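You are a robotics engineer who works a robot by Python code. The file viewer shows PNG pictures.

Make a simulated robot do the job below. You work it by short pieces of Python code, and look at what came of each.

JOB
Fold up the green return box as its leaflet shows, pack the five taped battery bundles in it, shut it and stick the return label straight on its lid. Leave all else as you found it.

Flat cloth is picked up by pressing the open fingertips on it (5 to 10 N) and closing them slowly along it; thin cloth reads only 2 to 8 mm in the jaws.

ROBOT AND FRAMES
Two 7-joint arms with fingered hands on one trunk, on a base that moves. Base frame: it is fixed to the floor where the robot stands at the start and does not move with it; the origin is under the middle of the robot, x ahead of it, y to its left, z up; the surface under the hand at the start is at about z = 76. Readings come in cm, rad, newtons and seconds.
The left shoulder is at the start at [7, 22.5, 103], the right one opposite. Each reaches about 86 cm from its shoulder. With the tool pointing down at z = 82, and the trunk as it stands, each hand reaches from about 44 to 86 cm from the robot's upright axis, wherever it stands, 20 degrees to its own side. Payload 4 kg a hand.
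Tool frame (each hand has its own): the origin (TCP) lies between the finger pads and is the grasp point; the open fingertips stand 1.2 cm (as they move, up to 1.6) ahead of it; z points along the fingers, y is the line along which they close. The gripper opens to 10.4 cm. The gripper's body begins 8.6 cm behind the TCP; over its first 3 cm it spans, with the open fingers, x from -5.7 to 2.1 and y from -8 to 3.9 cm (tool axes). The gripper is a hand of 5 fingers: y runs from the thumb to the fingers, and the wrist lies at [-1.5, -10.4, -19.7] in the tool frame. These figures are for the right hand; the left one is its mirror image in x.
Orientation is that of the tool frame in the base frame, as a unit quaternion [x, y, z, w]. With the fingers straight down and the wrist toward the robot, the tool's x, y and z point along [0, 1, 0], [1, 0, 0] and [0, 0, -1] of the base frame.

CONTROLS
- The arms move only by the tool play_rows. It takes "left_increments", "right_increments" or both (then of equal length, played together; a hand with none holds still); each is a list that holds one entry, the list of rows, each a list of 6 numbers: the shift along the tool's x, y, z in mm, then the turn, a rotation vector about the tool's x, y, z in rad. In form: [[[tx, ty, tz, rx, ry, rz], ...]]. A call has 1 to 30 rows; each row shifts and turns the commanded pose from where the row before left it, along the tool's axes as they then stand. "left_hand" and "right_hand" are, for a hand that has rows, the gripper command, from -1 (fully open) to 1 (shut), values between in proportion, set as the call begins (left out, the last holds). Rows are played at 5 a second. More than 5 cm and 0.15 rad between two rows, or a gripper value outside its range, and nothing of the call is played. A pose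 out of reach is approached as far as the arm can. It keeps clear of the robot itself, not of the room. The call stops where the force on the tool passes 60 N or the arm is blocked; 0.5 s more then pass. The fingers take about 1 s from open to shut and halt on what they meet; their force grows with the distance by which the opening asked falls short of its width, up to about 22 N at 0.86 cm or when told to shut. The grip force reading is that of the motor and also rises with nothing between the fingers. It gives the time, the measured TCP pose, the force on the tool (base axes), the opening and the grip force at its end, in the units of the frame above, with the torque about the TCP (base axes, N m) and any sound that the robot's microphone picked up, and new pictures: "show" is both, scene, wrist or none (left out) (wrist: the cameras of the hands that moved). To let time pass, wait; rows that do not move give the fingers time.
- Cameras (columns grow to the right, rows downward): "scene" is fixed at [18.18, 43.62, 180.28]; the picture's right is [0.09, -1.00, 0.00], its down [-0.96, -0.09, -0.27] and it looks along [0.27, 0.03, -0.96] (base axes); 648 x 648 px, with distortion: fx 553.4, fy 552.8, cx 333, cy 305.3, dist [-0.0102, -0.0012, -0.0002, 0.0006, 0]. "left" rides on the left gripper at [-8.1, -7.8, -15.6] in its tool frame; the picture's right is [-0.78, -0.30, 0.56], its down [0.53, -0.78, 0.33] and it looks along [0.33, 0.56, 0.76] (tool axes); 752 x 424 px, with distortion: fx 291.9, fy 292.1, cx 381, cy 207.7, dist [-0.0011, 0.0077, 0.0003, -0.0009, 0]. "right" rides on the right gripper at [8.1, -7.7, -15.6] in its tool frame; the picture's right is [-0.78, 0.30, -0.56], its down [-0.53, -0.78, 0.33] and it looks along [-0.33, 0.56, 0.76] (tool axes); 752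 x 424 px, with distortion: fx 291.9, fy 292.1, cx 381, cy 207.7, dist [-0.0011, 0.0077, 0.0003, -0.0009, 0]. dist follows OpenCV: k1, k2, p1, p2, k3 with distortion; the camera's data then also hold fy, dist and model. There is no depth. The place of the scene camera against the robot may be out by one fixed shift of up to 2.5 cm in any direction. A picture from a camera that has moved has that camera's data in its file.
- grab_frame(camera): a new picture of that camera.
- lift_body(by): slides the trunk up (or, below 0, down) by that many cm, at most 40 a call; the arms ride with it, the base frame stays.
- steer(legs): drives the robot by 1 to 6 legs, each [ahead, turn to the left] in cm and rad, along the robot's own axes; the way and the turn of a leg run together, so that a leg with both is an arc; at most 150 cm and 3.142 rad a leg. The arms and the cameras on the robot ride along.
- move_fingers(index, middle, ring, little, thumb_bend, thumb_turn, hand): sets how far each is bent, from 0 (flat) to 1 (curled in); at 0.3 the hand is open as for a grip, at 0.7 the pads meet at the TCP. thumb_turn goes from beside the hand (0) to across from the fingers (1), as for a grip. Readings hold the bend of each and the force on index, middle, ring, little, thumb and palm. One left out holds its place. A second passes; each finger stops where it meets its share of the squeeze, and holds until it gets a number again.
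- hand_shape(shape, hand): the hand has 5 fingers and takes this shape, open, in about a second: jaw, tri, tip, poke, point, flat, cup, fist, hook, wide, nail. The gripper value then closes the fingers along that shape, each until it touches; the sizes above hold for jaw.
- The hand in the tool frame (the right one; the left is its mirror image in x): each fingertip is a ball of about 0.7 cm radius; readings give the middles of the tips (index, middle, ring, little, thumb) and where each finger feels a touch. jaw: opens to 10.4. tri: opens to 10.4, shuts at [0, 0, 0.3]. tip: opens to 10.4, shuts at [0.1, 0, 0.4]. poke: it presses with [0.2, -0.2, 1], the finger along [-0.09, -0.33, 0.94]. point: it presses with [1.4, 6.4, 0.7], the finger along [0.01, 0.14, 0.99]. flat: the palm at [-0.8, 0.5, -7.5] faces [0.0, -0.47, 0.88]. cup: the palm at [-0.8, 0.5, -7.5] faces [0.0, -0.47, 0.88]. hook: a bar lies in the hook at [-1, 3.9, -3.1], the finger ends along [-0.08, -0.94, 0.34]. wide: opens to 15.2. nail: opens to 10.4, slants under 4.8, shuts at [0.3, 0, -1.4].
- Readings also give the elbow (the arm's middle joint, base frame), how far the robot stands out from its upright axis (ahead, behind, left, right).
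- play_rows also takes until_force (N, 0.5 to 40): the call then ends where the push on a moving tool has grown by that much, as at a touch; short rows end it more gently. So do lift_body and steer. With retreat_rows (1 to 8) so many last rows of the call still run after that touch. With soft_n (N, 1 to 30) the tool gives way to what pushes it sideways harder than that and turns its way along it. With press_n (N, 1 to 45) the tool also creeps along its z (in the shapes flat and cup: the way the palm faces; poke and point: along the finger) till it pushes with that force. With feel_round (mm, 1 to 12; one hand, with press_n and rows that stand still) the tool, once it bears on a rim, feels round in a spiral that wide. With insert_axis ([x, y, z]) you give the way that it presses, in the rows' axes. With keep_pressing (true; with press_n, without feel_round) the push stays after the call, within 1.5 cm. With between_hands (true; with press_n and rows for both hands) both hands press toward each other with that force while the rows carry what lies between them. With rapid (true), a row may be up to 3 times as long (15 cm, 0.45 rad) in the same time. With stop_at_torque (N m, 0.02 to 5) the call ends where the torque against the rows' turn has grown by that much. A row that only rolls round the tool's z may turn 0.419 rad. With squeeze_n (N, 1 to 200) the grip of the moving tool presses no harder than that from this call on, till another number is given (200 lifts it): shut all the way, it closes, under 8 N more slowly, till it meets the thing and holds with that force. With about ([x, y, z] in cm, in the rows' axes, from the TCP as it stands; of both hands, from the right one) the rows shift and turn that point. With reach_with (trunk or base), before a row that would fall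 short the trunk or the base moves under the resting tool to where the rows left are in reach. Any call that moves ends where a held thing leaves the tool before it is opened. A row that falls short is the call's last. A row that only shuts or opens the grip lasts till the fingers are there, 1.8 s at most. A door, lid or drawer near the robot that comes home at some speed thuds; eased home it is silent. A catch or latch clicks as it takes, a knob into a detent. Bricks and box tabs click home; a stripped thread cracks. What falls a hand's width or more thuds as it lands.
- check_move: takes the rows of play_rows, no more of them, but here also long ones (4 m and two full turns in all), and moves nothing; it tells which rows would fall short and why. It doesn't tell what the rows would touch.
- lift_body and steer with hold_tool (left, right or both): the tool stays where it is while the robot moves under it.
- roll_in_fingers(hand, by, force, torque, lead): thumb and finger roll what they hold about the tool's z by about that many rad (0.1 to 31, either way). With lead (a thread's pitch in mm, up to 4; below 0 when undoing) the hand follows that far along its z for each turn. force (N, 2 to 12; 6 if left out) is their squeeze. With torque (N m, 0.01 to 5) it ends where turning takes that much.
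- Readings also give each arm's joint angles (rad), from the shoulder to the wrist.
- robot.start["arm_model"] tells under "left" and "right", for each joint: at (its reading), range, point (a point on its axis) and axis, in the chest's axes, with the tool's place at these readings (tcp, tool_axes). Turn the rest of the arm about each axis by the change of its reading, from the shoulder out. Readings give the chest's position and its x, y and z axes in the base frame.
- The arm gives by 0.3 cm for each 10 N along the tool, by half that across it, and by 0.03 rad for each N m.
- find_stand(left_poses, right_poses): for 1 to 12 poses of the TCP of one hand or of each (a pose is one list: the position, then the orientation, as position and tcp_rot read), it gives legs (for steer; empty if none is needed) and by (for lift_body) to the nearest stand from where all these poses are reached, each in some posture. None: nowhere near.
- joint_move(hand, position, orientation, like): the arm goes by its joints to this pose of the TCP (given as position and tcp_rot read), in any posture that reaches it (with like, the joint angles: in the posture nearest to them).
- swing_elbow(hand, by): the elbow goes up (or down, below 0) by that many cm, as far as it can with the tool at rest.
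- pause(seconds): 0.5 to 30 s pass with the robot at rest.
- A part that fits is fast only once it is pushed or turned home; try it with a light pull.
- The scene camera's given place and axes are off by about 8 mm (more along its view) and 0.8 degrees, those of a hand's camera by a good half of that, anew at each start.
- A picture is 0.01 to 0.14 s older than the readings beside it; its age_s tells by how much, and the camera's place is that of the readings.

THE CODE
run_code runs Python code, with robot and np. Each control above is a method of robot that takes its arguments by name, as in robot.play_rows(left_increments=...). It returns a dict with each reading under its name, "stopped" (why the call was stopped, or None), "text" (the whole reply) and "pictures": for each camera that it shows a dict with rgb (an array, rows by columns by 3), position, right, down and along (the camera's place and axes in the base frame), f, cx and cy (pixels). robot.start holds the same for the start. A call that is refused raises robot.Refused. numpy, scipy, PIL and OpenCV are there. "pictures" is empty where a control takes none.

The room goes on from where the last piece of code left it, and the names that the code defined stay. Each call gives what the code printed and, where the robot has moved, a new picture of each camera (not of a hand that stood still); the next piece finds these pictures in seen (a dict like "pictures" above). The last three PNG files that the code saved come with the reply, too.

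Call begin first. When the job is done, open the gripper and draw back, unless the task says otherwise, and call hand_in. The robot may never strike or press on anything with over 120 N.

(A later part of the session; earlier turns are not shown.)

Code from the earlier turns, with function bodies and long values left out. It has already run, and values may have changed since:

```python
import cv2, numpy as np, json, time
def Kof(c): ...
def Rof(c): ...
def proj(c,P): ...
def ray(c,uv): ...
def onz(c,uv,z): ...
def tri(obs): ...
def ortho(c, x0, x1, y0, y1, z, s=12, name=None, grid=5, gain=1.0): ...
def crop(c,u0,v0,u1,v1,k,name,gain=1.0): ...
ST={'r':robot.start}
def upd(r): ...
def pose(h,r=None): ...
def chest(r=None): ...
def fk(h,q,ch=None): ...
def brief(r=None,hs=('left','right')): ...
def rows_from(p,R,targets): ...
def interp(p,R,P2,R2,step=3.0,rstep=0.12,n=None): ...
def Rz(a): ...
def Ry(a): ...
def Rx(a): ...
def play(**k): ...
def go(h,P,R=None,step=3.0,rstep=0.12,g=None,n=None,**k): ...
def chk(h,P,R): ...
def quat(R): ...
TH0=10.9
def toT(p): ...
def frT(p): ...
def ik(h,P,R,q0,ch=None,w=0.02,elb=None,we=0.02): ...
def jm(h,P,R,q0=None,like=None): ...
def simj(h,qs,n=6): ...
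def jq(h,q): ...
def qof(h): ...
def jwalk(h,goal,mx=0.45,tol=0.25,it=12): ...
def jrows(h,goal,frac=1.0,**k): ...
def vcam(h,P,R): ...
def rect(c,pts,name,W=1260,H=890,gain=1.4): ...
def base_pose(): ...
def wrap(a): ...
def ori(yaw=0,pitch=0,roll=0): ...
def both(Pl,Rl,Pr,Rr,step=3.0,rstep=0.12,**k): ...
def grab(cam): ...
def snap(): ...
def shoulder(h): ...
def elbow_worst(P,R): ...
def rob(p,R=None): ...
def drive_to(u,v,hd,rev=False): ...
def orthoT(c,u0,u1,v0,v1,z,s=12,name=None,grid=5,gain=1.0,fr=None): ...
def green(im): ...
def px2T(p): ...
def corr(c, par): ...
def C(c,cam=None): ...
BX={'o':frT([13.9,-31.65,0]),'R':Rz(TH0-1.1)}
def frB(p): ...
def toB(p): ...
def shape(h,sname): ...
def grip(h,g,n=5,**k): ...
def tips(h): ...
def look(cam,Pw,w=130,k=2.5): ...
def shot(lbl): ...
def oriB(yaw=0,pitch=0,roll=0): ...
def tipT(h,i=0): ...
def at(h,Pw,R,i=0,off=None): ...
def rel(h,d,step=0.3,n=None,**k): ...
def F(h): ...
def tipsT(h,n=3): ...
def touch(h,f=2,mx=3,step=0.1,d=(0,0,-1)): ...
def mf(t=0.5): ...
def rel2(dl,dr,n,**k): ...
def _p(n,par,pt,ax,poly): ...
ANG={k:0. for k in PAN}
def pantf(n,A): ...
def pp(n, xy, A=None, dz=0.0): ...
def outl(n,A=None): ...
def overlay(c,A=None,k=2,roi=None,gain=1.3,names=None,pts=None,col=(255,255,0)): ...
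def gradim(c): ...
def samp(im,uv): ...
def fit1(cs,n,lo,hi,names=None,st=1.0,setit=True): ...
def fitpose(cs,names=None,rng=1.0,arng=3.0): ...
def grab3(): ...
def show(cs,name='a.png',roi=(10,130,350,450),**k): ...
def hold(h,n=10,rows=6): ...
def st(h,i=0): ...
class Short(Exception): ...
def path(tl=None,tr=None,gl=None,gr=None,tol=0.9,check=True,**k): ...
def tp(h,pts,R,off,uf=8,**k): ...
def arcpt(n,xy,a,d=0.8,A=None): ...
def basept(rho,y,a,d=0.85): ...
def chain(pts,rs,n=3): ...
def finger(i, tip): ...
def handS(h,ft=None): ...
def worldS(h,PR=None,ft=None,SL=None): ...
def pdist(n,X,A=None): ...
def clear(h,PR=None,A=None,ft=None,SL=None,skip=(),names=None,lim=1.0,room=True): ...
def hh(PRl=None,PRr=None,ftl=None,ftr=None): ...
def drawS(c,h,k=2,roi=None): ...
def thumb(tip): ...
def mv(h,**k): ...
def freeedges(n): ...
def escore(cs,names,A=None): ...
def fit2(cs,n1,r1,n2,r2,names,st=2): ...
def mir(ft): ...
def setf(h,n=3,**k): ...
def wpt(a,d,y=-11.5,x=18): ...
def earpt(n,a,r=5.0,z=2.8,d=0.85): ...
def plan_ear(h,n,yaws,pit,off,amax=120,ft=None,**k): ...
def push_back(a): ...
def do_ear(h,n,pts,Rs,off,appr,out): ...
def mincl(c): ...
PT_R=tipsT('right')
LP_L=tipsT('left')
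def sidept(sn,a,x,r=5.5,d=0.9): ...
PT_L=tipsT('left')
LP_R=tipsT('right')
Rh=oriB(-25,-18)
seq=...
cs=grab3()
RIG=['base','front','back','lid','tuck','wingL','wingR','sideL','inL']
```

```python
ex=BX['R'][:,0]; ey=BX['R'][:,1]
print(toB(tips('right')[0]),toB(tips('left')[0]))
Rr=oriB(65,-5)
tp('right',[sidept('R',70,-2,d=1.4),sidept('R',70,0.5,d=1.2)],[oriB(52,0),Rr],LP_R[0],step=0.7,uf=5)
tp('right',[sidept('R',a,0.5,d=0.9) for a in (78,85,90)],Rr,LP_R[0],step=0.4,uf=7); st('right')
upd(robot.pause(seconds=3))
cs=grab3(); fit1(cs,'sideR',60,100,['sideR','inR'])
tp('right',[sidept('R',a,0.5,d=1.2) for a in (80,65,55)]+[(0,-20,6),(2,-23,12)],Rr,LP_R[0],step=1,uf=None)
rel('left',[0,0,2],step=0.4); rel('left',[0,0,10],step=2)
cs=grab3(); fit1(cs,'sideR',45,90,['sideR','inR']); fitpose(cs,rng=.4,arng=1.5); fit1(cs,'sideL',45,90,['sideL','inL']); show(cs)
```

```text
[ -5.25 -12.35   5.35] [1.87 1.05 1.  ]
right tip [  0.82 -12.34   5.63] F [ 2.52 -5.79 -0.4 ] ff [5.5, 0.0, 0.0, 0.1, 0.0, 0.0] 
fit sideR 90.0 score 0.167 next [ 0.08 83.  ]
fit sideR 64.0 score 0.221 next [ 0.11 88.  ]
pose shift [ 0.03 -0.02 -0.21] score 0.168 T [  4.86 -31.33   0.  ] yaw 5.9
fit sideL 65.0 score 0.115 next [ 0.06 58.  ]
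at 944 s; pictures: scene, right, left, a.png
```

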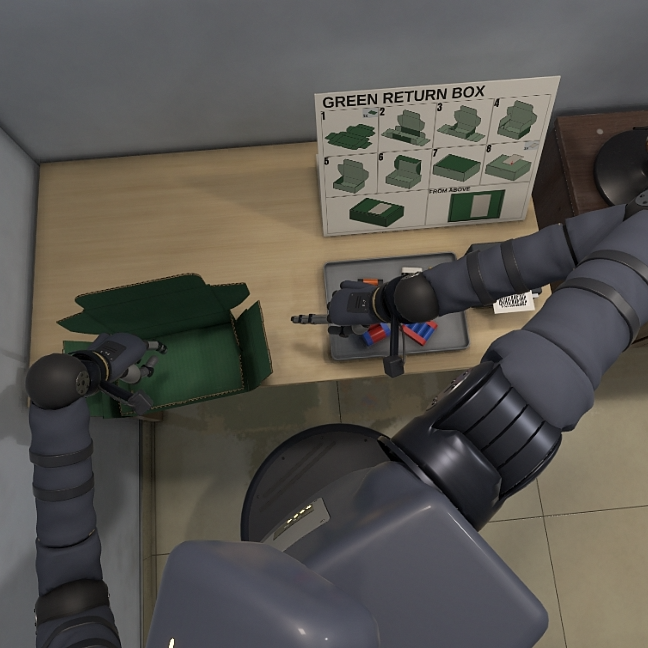

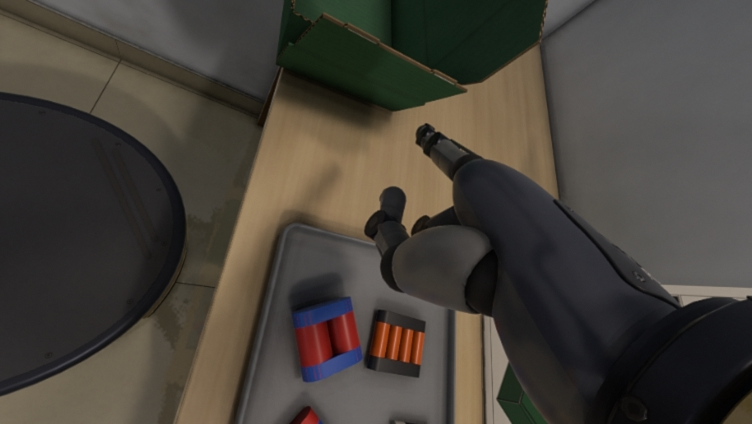

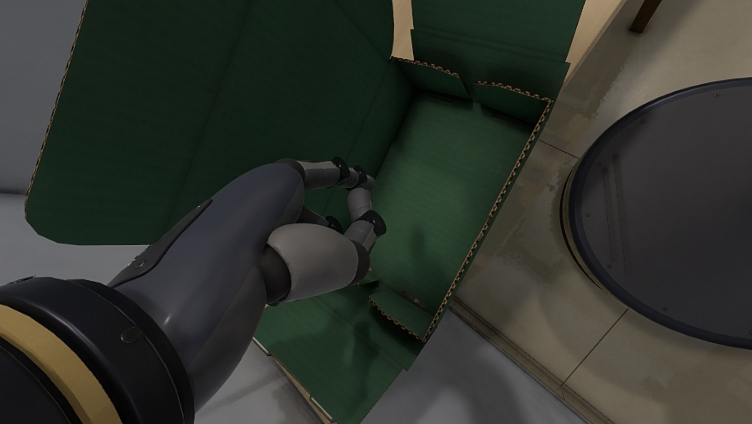

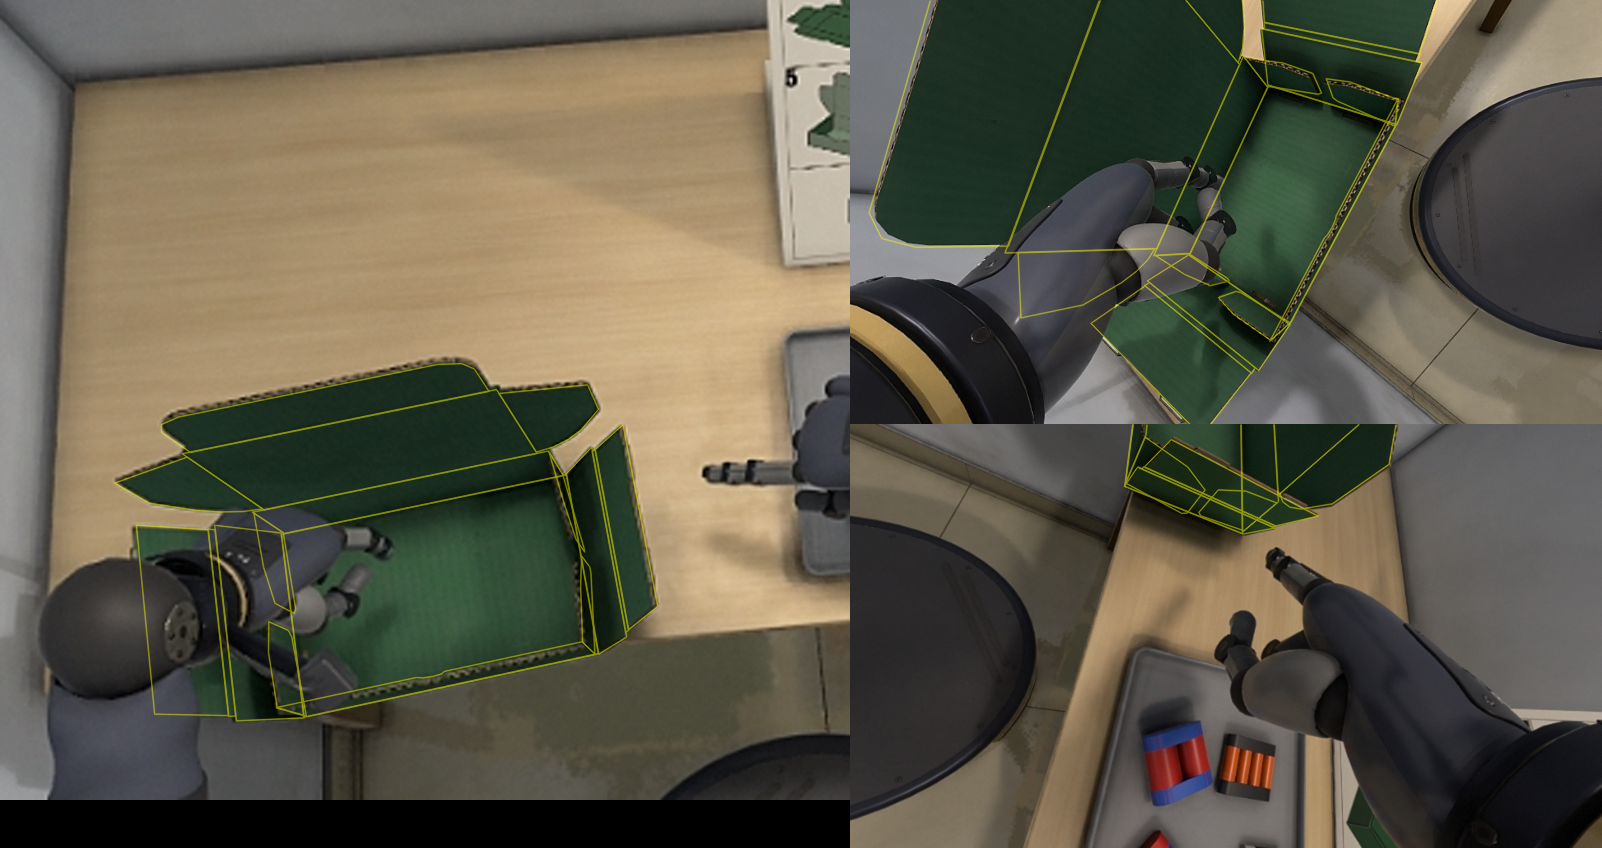

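```python
def gval(w): return float(np.clip(1-2*w/10.4,-1,1))
go('right',frT([16,-66,17]),ori(70,0))
tp('left',[(-3,1,13)],oriB(-5,-5),PT_L[0],step=2,uf=None)
shape('left','jaw'); shape('right','jaw'); grip('left',gval(4.5),8)
go('left',frB([-7.3,0.5,12]),oriB(0,0))
go('left',frB([-7.3,0.5,4.0]),oriB(0,0),step=1.5,until_force=3); st('left')
r=grip('left',1.0,8,squeeze_n=10); print(r['left_grip_width'],r['left_finger forces'])
p,A=pose('left'); rp=toB(p); rA=BX['R'].T@A
BX['o']=frT([11.5,-38,0]); BX['R']=Rz(TH0+10)
go('left',frB(rp)+[0,0,0.1],BX['R']@rA,step=0.8,rstep=0.05,until_force=6); st('left')
r=grip('left',gval(4.5),6,squeeze_n=200); rel('left',[0,0,9],step=2)
cs=grab3(); fitpose(cs,rng=1.0,arng=4); fitpose(cs,rng=.3,arng=1); fit1(cs,'front',80,100,['front']); fit2(cs,'back',(78,98),'lid',(-4,6),['back','lid','tuck','wingL','wingR'],st=1)
for n in ('feL','feR','beL','beR'): fit1(cs,n,70,105)
show(cs)
```

```text
left tip [-4.27 -0.18  3.62] F [ 0.11 -0.66 -0.1 ] ff [0.1, 0.1, 0.0, 0.1, 0.0, 0.1] 
0.04 [4.7, 3.2, 1.5, 0.0, 9.4, 0.0]
left tip [-6.39  0.03  3.6 ] F [ 0.19  0.78 -0.8 ] ff [5.7, 2.4, 0.1, 0.0, 8.4, 0.1] 
pose shift [-0.28  1.09  4.57] score 0.113 T [ 11.04 -36.97   0.  ] yaw 14.6
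pose shift [0.29 0.3  1.1 ] score 0.121 T [ 11.24 -36.61   0.  ] yaw 15.7
fit front 92.0 score 0.164 next [ 0.12 80.  ]
fit2 back 93.0 lid -4.0 0.081
fit feL 96.0 score 0.113 next [  0.09 103.  ]
fit feR 83.0 score 0.229 next [ 0.21 90.  ]
fit beL 98.0 score 0.149 next [ 0.14 88.  ]
fit beR 84.0 score 0.256 next [ 0.23 99.  ]
at 969 s; pictures: scene, right, left, a.png
```

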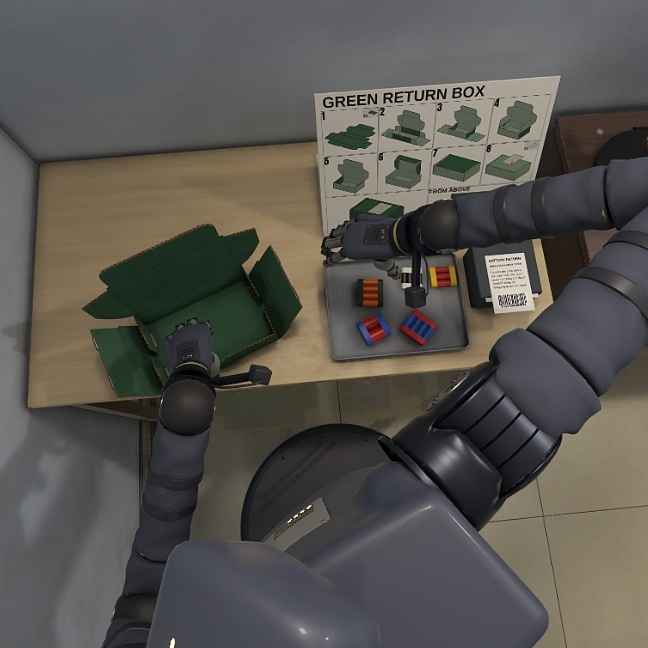

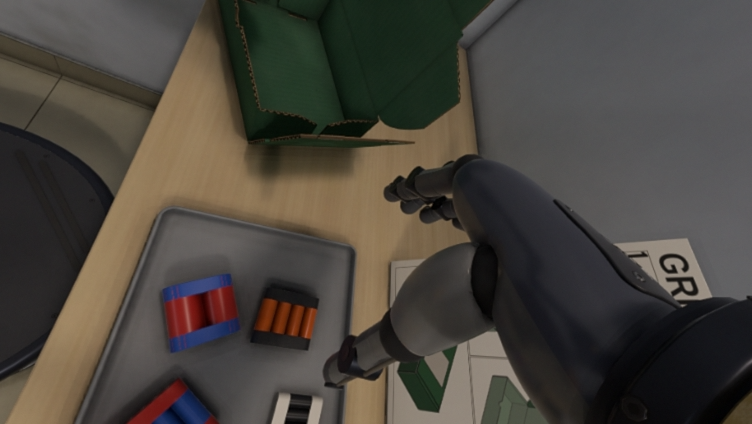

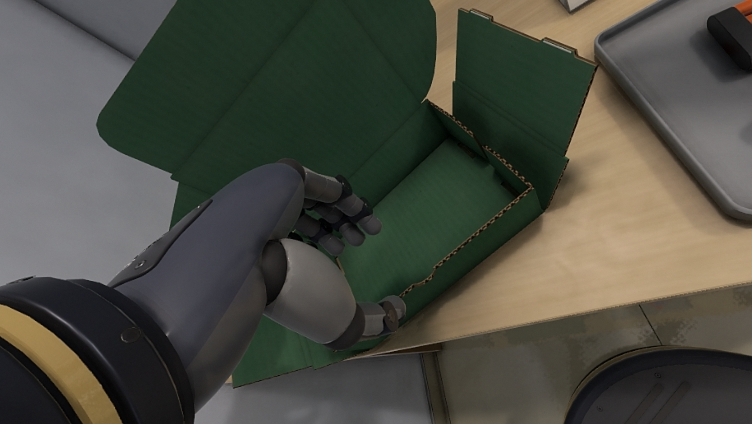

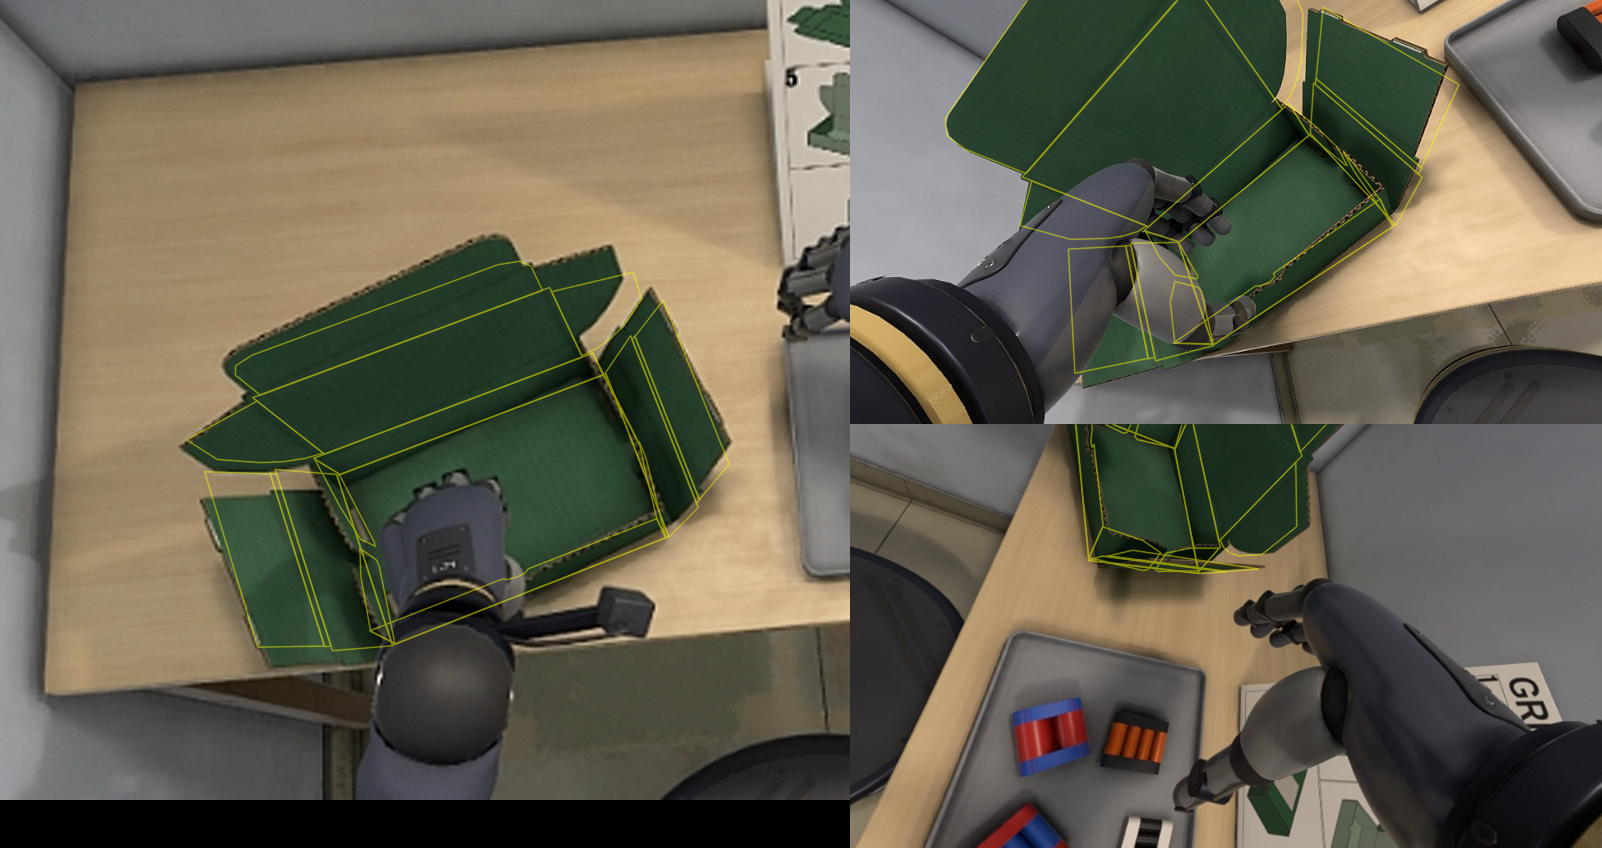

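```python
ANG.update(back=87,lid=0,feL=86,beL=92,feR=84,beR=84,front=92)
BX['R']=Rz(TH0+20)
fitpose(cs,rng=1.2,arng=4); fitpose(cs,rng=.3,arng=1); fit1(cs,'front',80,100,['front']); fit2(cs,'back',(78,98),'lid',(-4,6),['back','lid','tuck','wingL','wingR'],st=1)
for n in ('feL','feR','beL','beR'): fit1(cs,n,70,105)
show(cs); print(toT(ST['r']['right_elbow']))
```

```text
pose shift [-0.1   0.03  0.53] score 0.196 T [ 11.13 -36.62   0.  ] yaw 20.5
pose shift [-0. -0.  0.] score 0.196 T [ 11.13 -36.62   0.  ] yaw 20.5
fit front 88.0 score 0.200 next [ 0.08 80.  ]
fit2 back 88.0 lid -1.0 0.183
fit feL 97.0 score 0.085 next [ 0.08 88.  ]
fit feR 87.0 score 0.248 next [ 0.22 96.  ]
fit beL 94.0 score 0.159 next [  0.15 102.  ]
fit beR 84.0 score 0.266 next [ 0.26 95.  ]
[  6.2  -97.97  57.5 ]
at 969 s; pictures: a.png
```

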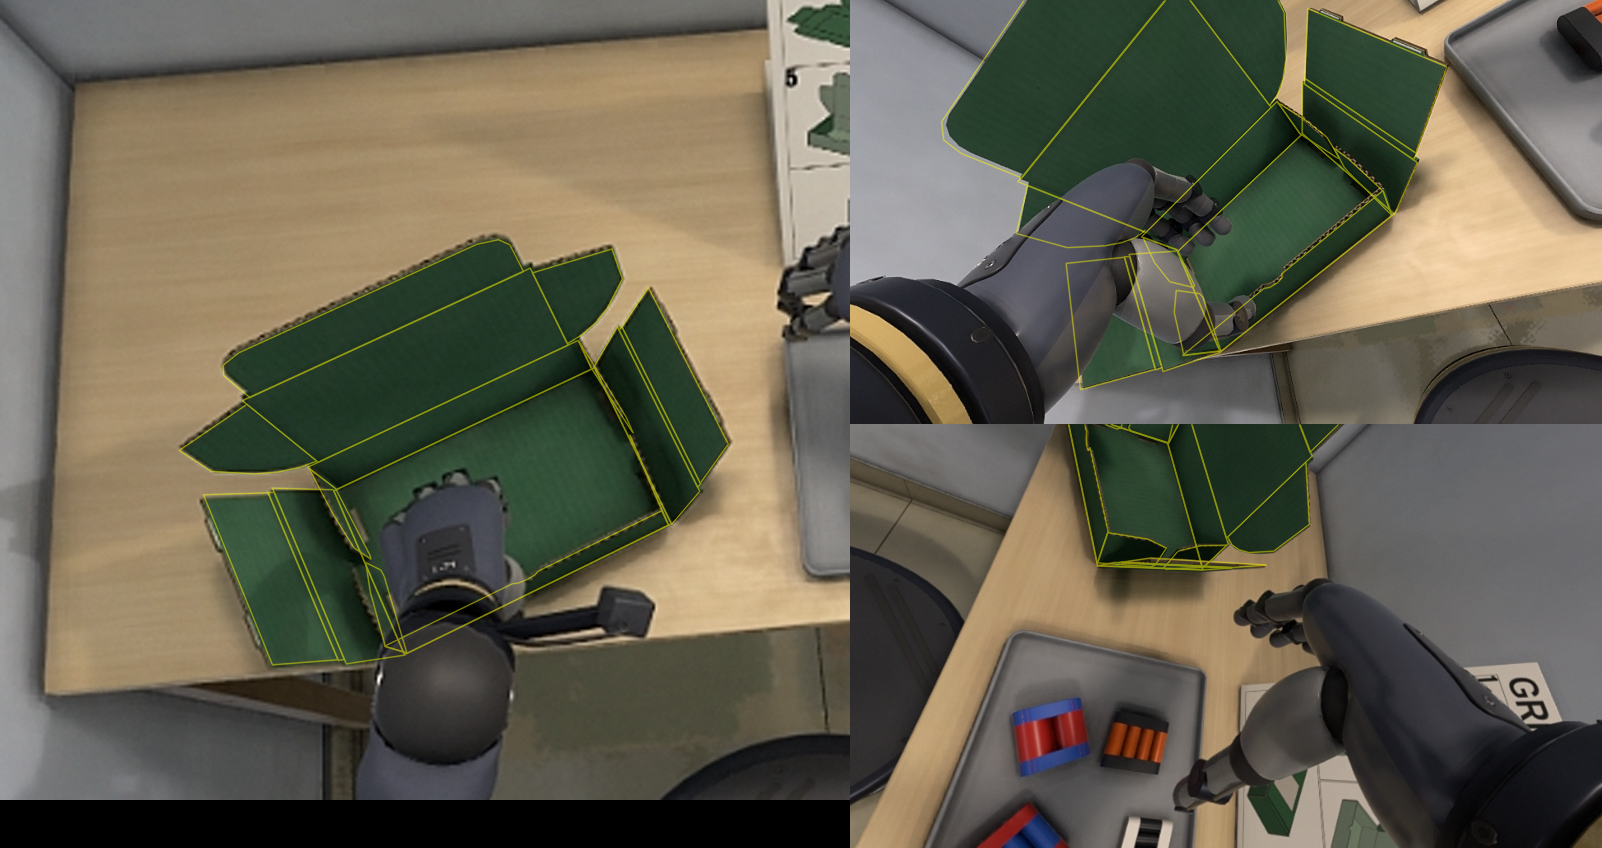

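```python
ANG.update(feL=87,beL=92)
ex=BX['R'][:,0]; ey=BX['R'][:,1]
r=upd(robot.swing_elbow(hand='right',by=-22)); print(toT(r['right_elbow']))
shape('left','point'); upd(robot.pause(seconds=1.5)); PT_L=tipsT('left')
def jawft(w,h='right'):
    a=w/2+0.7; ft=np.array([[0.6,a,0.4],[-1.1,a,0.4],[-2.75,a+.05,0],[-4.25,a*.92+.3,-1.2-w*.06],[0,-a-.1,0.25]])
    return ft if h=='right' else mir(ft)
def rollplan(sn):
    sg=1 if sn=='L' else -1; out=[]
    def sz(s,z): return np.array([0.2,sg*(11.3-s),z])
    for a in (60,70,80,90):
        t=np.radians(a); out.append(dict(q=sz(-11.4*np.cos(t)-1.1*np.sin(t),0.15+11.4*np.sin(t)-1.1*np.cos(t)),pit=25,w=5.6,side=a,phi=-90))
    for phi,pit,rho,w in ((-70,25,4.8,5.6),(-50,25,4.8,5.6),(-30,25,4.8,5.6),(-15,25,4.8,5.6),(0,24,4.8,5.6),(15,16,4.7,5.6),(30,8,4.6,4.9),(45,3,4.4,4.0),(60,0,4.2,3.0),(75,0,3.8,2.0),(90,0,3.4,1.0)):
        t=np.radians(phi); c=0.65*min(1,(phi+90)/90.)
        out.append(dict(q=sz(c+rho*np.cos(t)+0.85*np.sin(t),6.75+max(0,0.65-c)-rho*np.sin(t)+0.85*np.cos(t)),pit=pit,w=w,side=90,phi=phi))
    return out
def rollpose(h,p):
    ft=jawft(p['w'],h); return at(h,frB(p['q']),oriB(90 if h=='right' else -90,p['pit']),off=ft[1]),ft
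Rh=oriB(-25,-18); HL=at('left',frB([1,3.5,0.9]),Rh,off=PT_L[0])
print(clear('left',HL,lim=2))
for p in rollplan('R'):
    PR,ft=rollpose('right',p); tot=p['phi']+90
    A=dict(ANG,sideR=p['side'],spR=min(tot,90),inR=max(tot-90,0),feR=90,beR=90)
    print(p['side'],p['phi'],p['q'],'thumb',toB(PR[0]+PR[1]@ft[4]),clear('right',PR,A,ft=ft,skip=('indextip','middletip','ringtip','thumbtip'),lim=0.8),hh(HL,PR,None,ft),clear('left',HL,A,names=['inR'],room=False,lim=3),'short' in chk('right',*PR))
```

```text
[   0.89 -101.97   48.28]
{'base': (-0.1, 'indextip'), 'front': (1.9, 'thumb'), 'feL': (0.9, 'little'), 'beL': (0.6, 'little'), 'table': (0.2, 'indextip')}
60 -90 [  0.2  -17.95   9.47] thumb [ -0.9  -24.45   6.61] {'inR': (-1.0, 'index')} (19.3, 'cam', 'index') {} False
70 -90 [  0.2  -16.23  10.49] thumb [ -0.9  -22.73   7.62] {'inR': (-1.0, 'middle')} (17.5, 'cam', 'index') {} False
80 -90 [  0.2  -14.36  11.19] thumb [ -0.9  -20.86   8.32] {'inR': (-0.7, 'middle')} (15.7, 'cam', 'index') {} False
90 -90 [  0.2  -12.4   11.55] thumb [ -0.9  -18.9    8.69] {'inR': (-0.4, 'middle')} (14.0, 'cam', 'index') {} False
90 -70 [  0.2  -10.31  12.06] thumb [ -0.9  -16.81   9.19] {'inR': (-0.1, 'middle')} (12.2, 'cam', 'index') {} False
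90 -50 [ 0.2  -8.58 11.33] thumb [ -0.9  -15.08   8.47] {'inR': (0.3, 'middle')} (10.8, 'palm', 'middle') {} False
90 -30 [ 0.2  -7.13 10.1 ] thumb [ -0.9  -13.63   7.24] {'inR': (0.6, 'middle')} (9.2, 'palm', 'middle') {} False
90 -15 [ 0.2  -6.34  8.92] thumb [ -0.9  -12.84   6.06] {'inR': (0.8, 'middle')} (8.4, 'index', 'middle') {} False
90 0 [ 0.2  -5.85  7.6 ] thumb [ -0.9  -12.4    4.85] {} (7.6, 'index', 'middle') {} False
90 15 [ 0.2  -5.89  6.35] thumb [ -0.9  -12.76   4.54] {} (7.2, 'index', 'middle') {} False
90 30 [ 0.2  -6.24  5.19] thumb [ -0.9  -12.6    4.44] {} (6.8, 'index', 'middle') {} False
90 45 [ 0.2  -6.94  4.24] thumb [ -0.9  -12.44   4.1 ] {} (6.8, 'index', 'middle') {} False
90 60 [ 0.2  -7.81  3.54] thumb [ -0.9  -12.31   3.69] {} (7.2, 'index', 'middle') {} False
90 75 [ 0.2  -8.85  3.3 ] thumb [ -0.9  -12.35   3.45] {'inR': (0.6, 'littletip')} (8.0, 'index', 'middle') {} False
90 90 [ 0.2  -9.8   3.35] thumb [ -0.9 -12.3   3.5] {'beR': (0.6, 'littletip'), 'inR': (0.2, 'littletip')} (8.8, 'index', 'middle') {} False
at 976 s; pictures: scene, left
```

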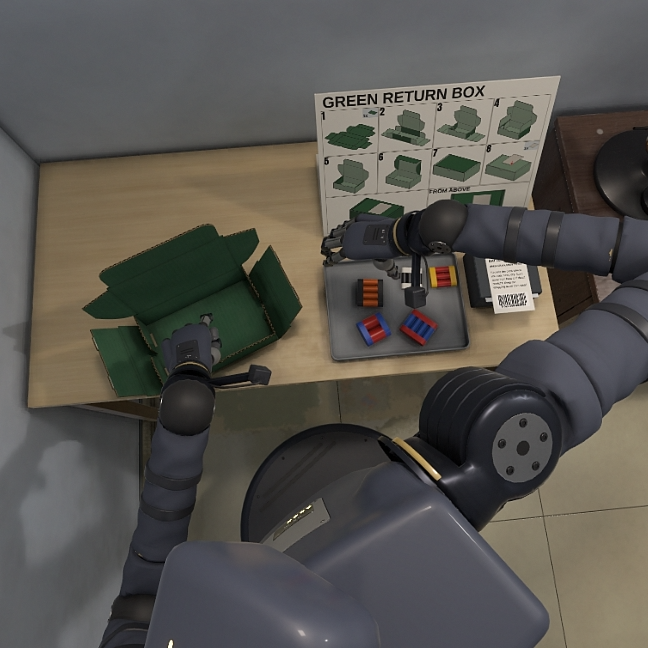

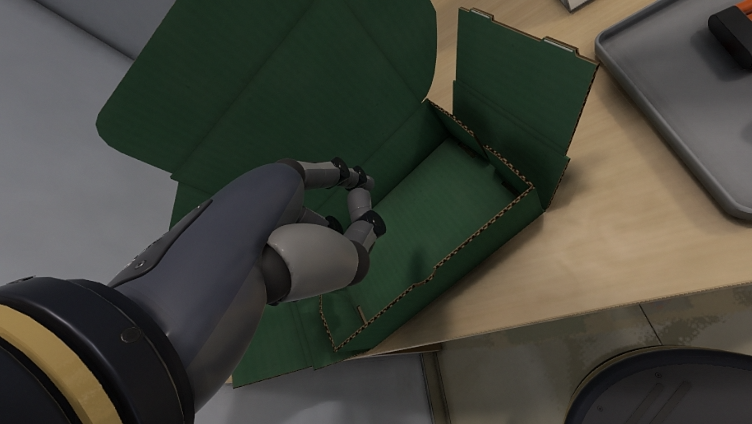

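```python
tp('left',[(1,2,11)],Rh,PT_L[0],step=2,uf=None); tp('left',[(1,2,1.8)],Rh,PT_L[0],step=1.5,uf=4); print(touch('left',3)); hold('left',18)
grip('right',gval(5.6),8); print(ST['r']['right_fingertips'])
RP=rollplan('R')
def rollgo(h,ps,uf=9,step=0.5,g=None):
    T=[]; last=pose(h)
    for p in ps:
        nx,_=rollpose(h,p); T+=interp(*last,*nx,step=step,rstep=0.06); last=nx
    k=dict(until_force=uf) if uf else {}
    r=path(tl=T,gl=g,**k) if h=='left' else path(tr=T,gr=g,**k)
    t=toB(tips(h)); print('phi',ps[-1]['phi'],'mid',t[1],'thumb',t[4],'F',F(h)@BX['R'],'ff',r[h+'_finger forces'],'w',r[h+'_grip_width'])
    for k_ in r:
        if 'sound' in k_ or 'heard' in k_: print(k_,r[k_])
    if r['stopped']: raise Short('force stop')
    return r
rollgo('right',[dict(RP[0],q=RP[0]['q']+[0,-3,7])],uf=None,step=2)
rollgo('right',[dict(RP[0],q=RP[0]['q']+[0,-2,0])],uf=4,step=1.5)
rollgo('right',RP[:4]); rollgo('right',RP[4:6]); rollgo('right',RP[6:9])
cs=grab3(); ANG.update(sideR=90,spR=90,inR=0,feR=90,beR=90); show(cs)
```

```text
True
hold left None [-2.4  1.7 16.7] [17.7, 0.0, 0.0, 0.0, 0.0, 0.0]
[[0.61, 3.46, 0.42], [-1.14, 3.53, 0.41], [-2.76, 3.58, 0.05], [-4.22, 3.8, -1.15], [-0.02, -3.65, 0.37]]
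phi -90 mid [  0.19 -20.82  16.49] thumb [ -0.93 -27.34  13.49] F [0.21 0.34 0.4 ] ff [0.0, 0.1, 0.0, 0.1, 0.0, 0.0] w 5.61
phi -90 mid [  0.28 -20.05   9.43] thumb [ -0.85 -26.57   6.43] F [-0.62  0.14  0.4 ] ff [0.1, 0.0, 0.0, 0.0, 0.0, 0.1] w 5.61
phi -90 mid [  0.18 -12.4   11.46] thumb [ -0.91 -18.88   8.47] F [ 0.54 -1.62 -0.4 ] ff [0.1, 0.4, 0.1, 0.0, 0.0, 0.0] w 5.54
phi -50 mid [ 0.3  -8.51 11.45] thumb [ -0.85 -15.07   8.45] F [ 0.47 -3.45  0.9 ] ff [2.2, 0.1, 0.0, 0.1, 0.1, 0.0] w 5.49
phi 0 mid [ 0.29 -5.78  7.7 ] thumb [ -0.8  -12.4    4.74] F [-0.42 -0.68  1.3 ] ff [0.0, 1.7, 0.0, 0.0, 0.3, 0.1] w 5.67
at 1005 s; pictures: scene, right, left, a.png
```

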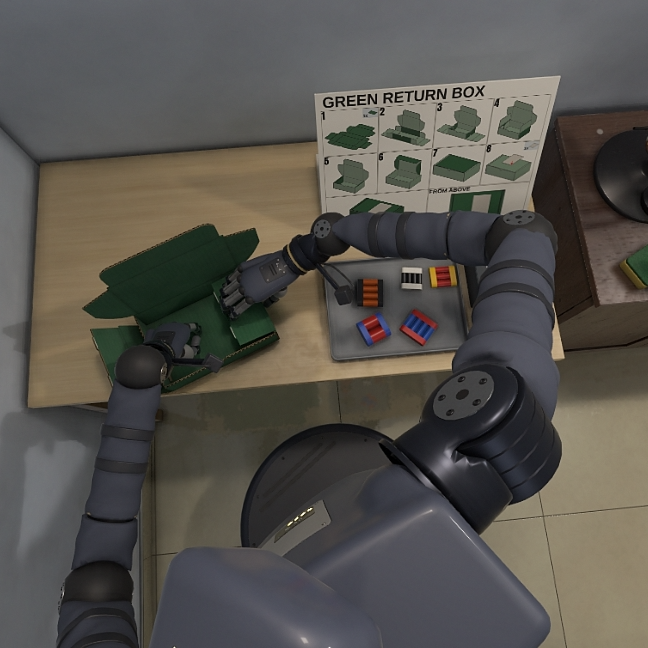

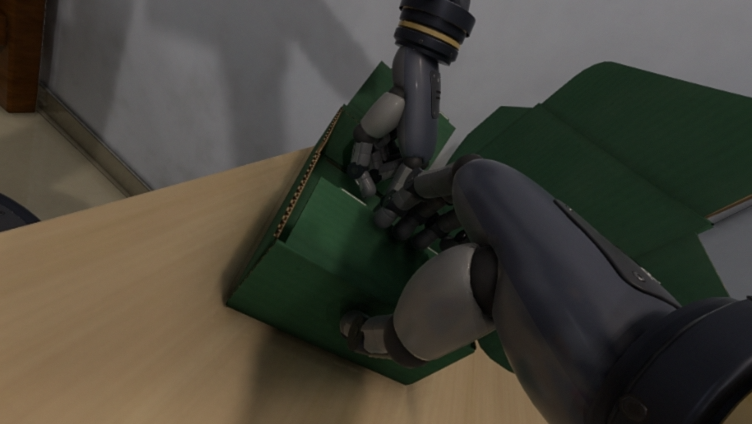

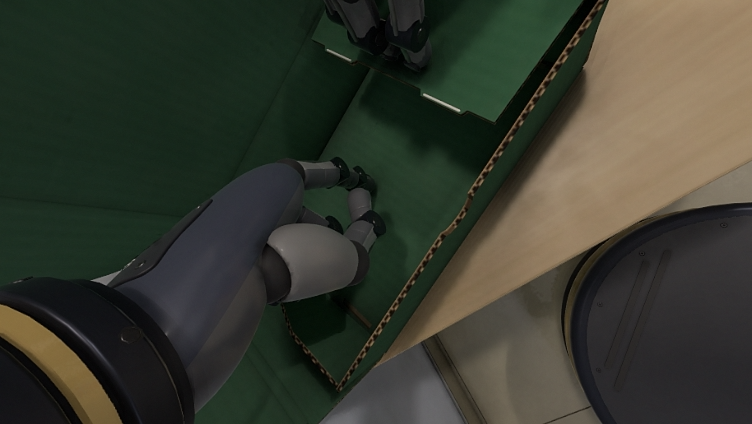

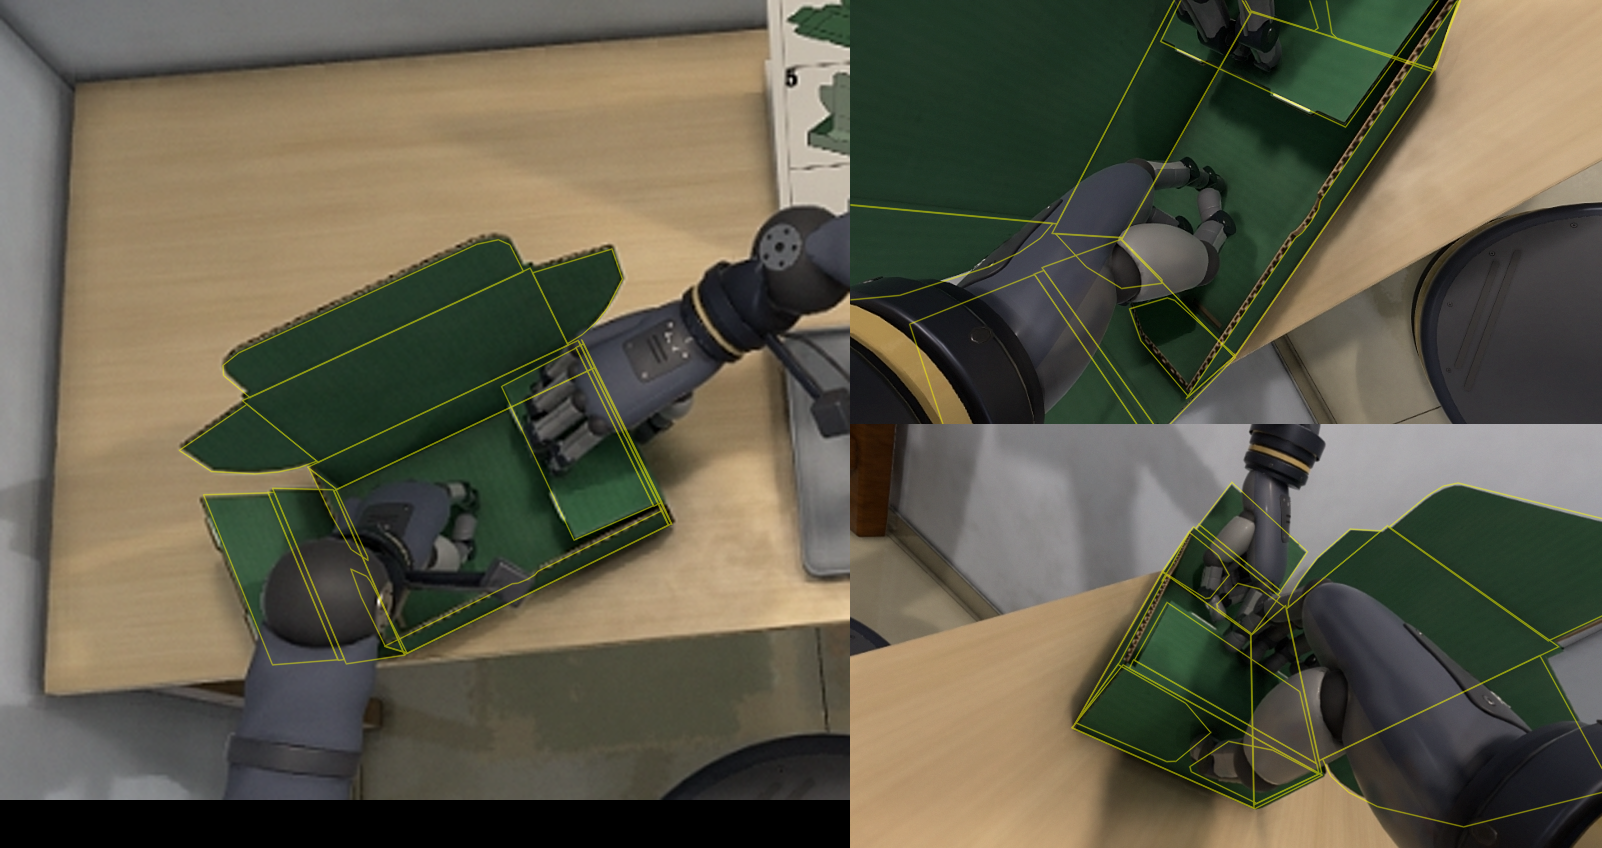

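```python
KNOWN=set(robot.start.keys())|{'left_touch','right_touch','left_mean force','right_mean force','stops so far','left_still pressing with','right_still pressing with'}
def extra(r):
    for k_ in r:
        if k_ not in KNOWN: print('   >>',k_,r[k_])
for p in RP[9:14]:
    r=rollgo('right',[p],uf=10,step=0.3,g=gval(p['w'])); extra(r)
cs=grab3(); ANG.update(inR=75); show(cs)
```

```text
phi 15 mid [ 0.21 -5.66  6.41] thumb [ -0.9  -12.64   4.44] F [1.   0.68 0.9 ] ff [0.0, 1.6, 0.0, 0.0, 0.0, 0.0] w 5.66
   >> right joints allow a turn about the tool's z of [0.349, -2.618]
phi 30 mid [ 0.1  -6.39  5.29] thumb [ -0.98 -12.15   4.47] F [ 0.29 -0.29  1.8 ] ff [0.8, 1.2, 0.1, 0.0, 2.9, 0.0] w 4.4
   >> right joints allow a turn about the tool's z of [0.175, -2.793]
phi 45 mid [ 0.26 -7.03  4.44] thumb [ -0.88 -12.17   4.29] F [-1.37 -0.33  2.8 ] ff [1.1, 1.8, 0.1, 0.0, 2.6, 0.1] w 3.9
   >> right joints allow a turn about the tool's z of [0.0, -2.793]
phi 60 mid [ 0.24 -7.63  3.45] thumb [ -1.   -12.11   3.67] F [-0.   -2.11  4.3 ] ff [2.5, 0.4, 0.1, 0.0, 4.1, 0.1] w 3.29
   >> right joints allow a turn about the tool's z of [0.0, -2.793]
phi 75 mid [ 0.2  -8.89  3.49] thumb [ -0.88 -12.09   3.74] F [-0.8 -1.5  4.8] ff [6.0, 3.2, 0.3, 0.0, 10.9, 0.0] w 2.22
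   >> right joints allow a turn about the tool's z of [0.0, -2.793]
at 1011 s; pictures: scene, right, a.png
```

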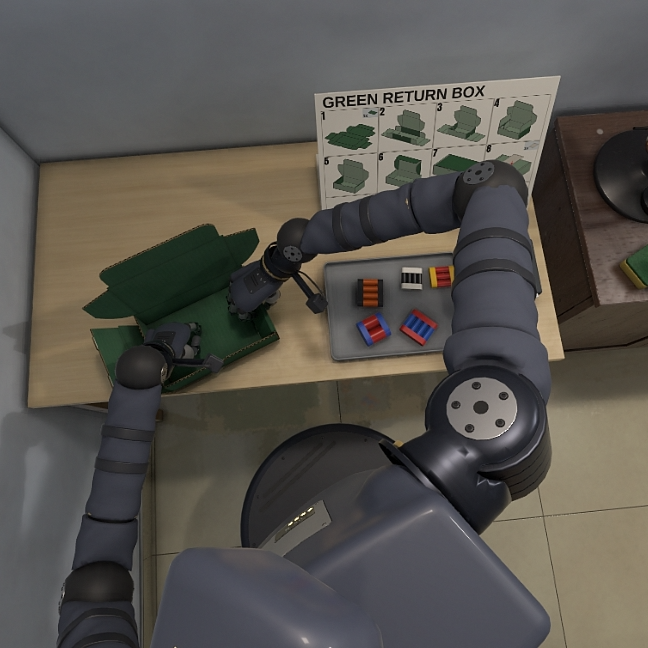

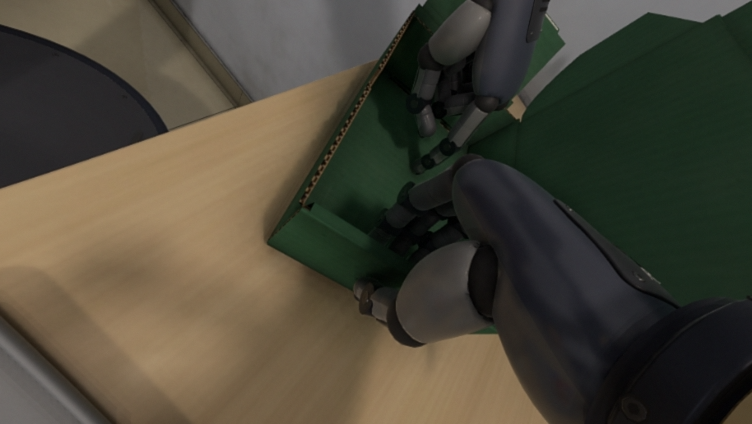

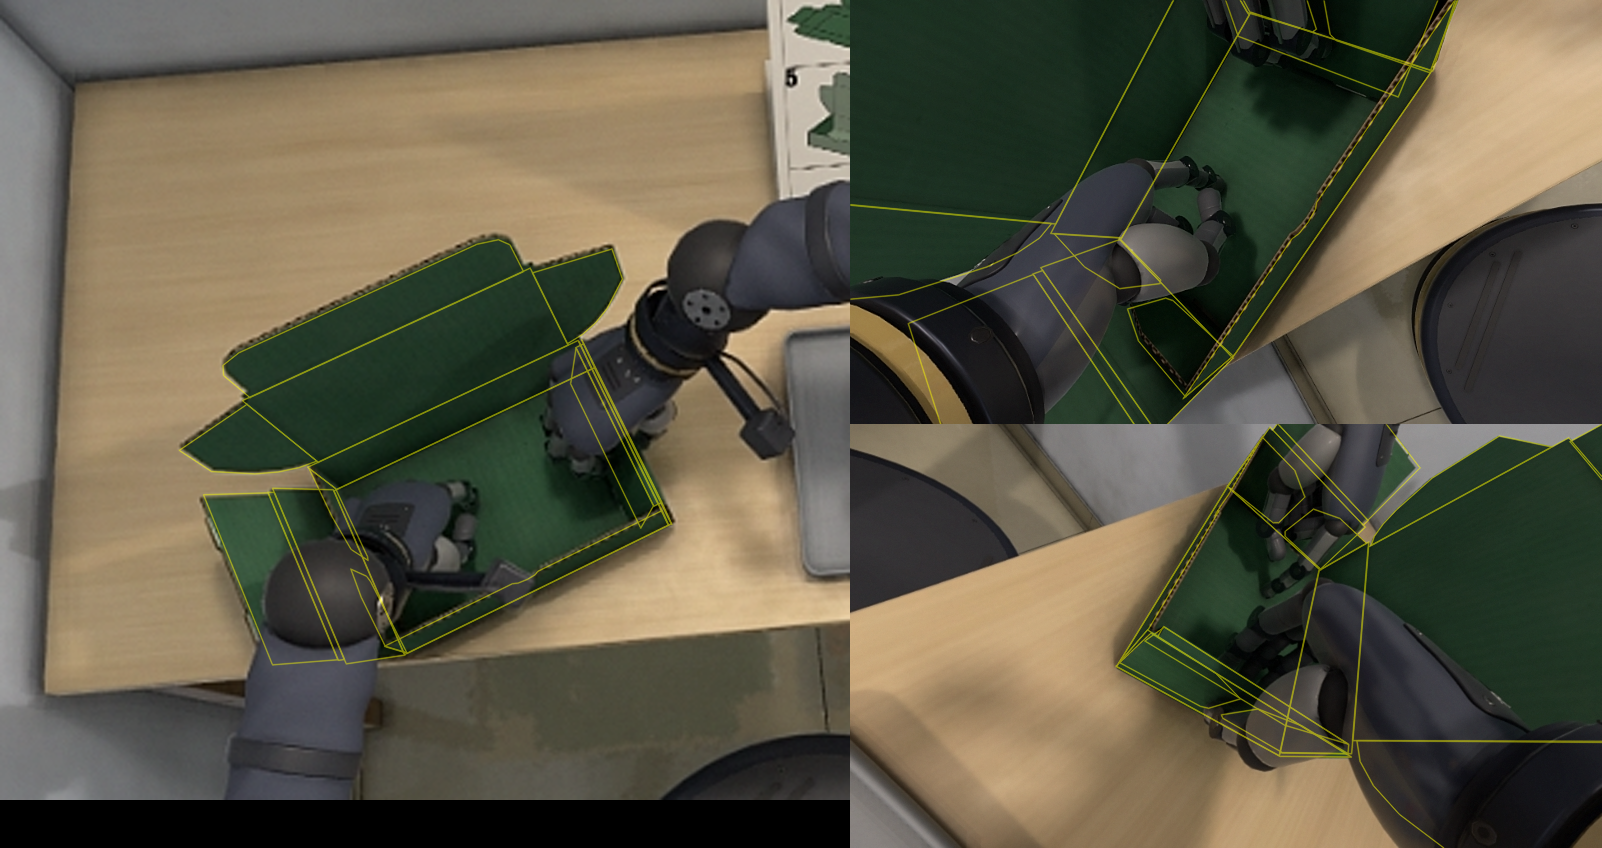

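```python
print(toT(ST['r']['right_elbow']))
p=dict(RP[14]); p['q']=p['q']+[0,0.15,0]
r=rollgo('right',[p],uf=15,step=0.25,g=gval(1.0)); extra(r)
r=grip('right',1.0,6); extra(r); print(r['right_grip_width'],r['right_finger forces'],F('right')@BX['R'],toB(tips('right')))
print(r['text'][-400:])
cs=grab3(); ANG.update(inR=90); show(cs)
```

```text
[ 15.76 -81.39  41.05]
phi 90 mid [ 0.43 -9.06  3.38] thumb [ -0.84 -12.13   3.52] F [-0.65  0.28  4.5 ] ff [11.5, 4.8, 1.3, 0.1, 17.4, 0.0] w 1.95
   >> right joints allow a turn about the tool's z of [0.0, -2.793]
   >> right joints allow a turn about the tool's z of [0.0, -2.793]
1.92 [11.7, 5.3, 1.5, 0.1, 17.8, 0.1] [-0.13  1.13  4.2 ] [[ -1.36  -9.14   3.32]
 [  0.43  -9.08   3.38]
 [  1.98  -9.06   3.66]
 [  3.47  -9.17   4.95]
 [ -0.84 -12.15   3.52]]
744, 1.611, 1.756, -0.471, -0.925]
right_elbow: [52.69, 24.11, 117.0]
right joints allow a turn about the tool's z of: [0.0, -2.793]
trunk travel left (down, up): [-78.3, 15.7]
robot x, y, heading: [0.72, 38.12, 0.813]
stands out: [53.5, 27.0, 33.5, 54.4]
chest position: [0.6, 37.88, 128.89]
chest axes: [[0.6874, 0.7263, 0.0023], [-0.7263, 0.6874, -0.0007], [-0.0021, -0.0011, 1.0]]
stops so far: 1
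at 1013 s; pictures: scene, left, a.png
```

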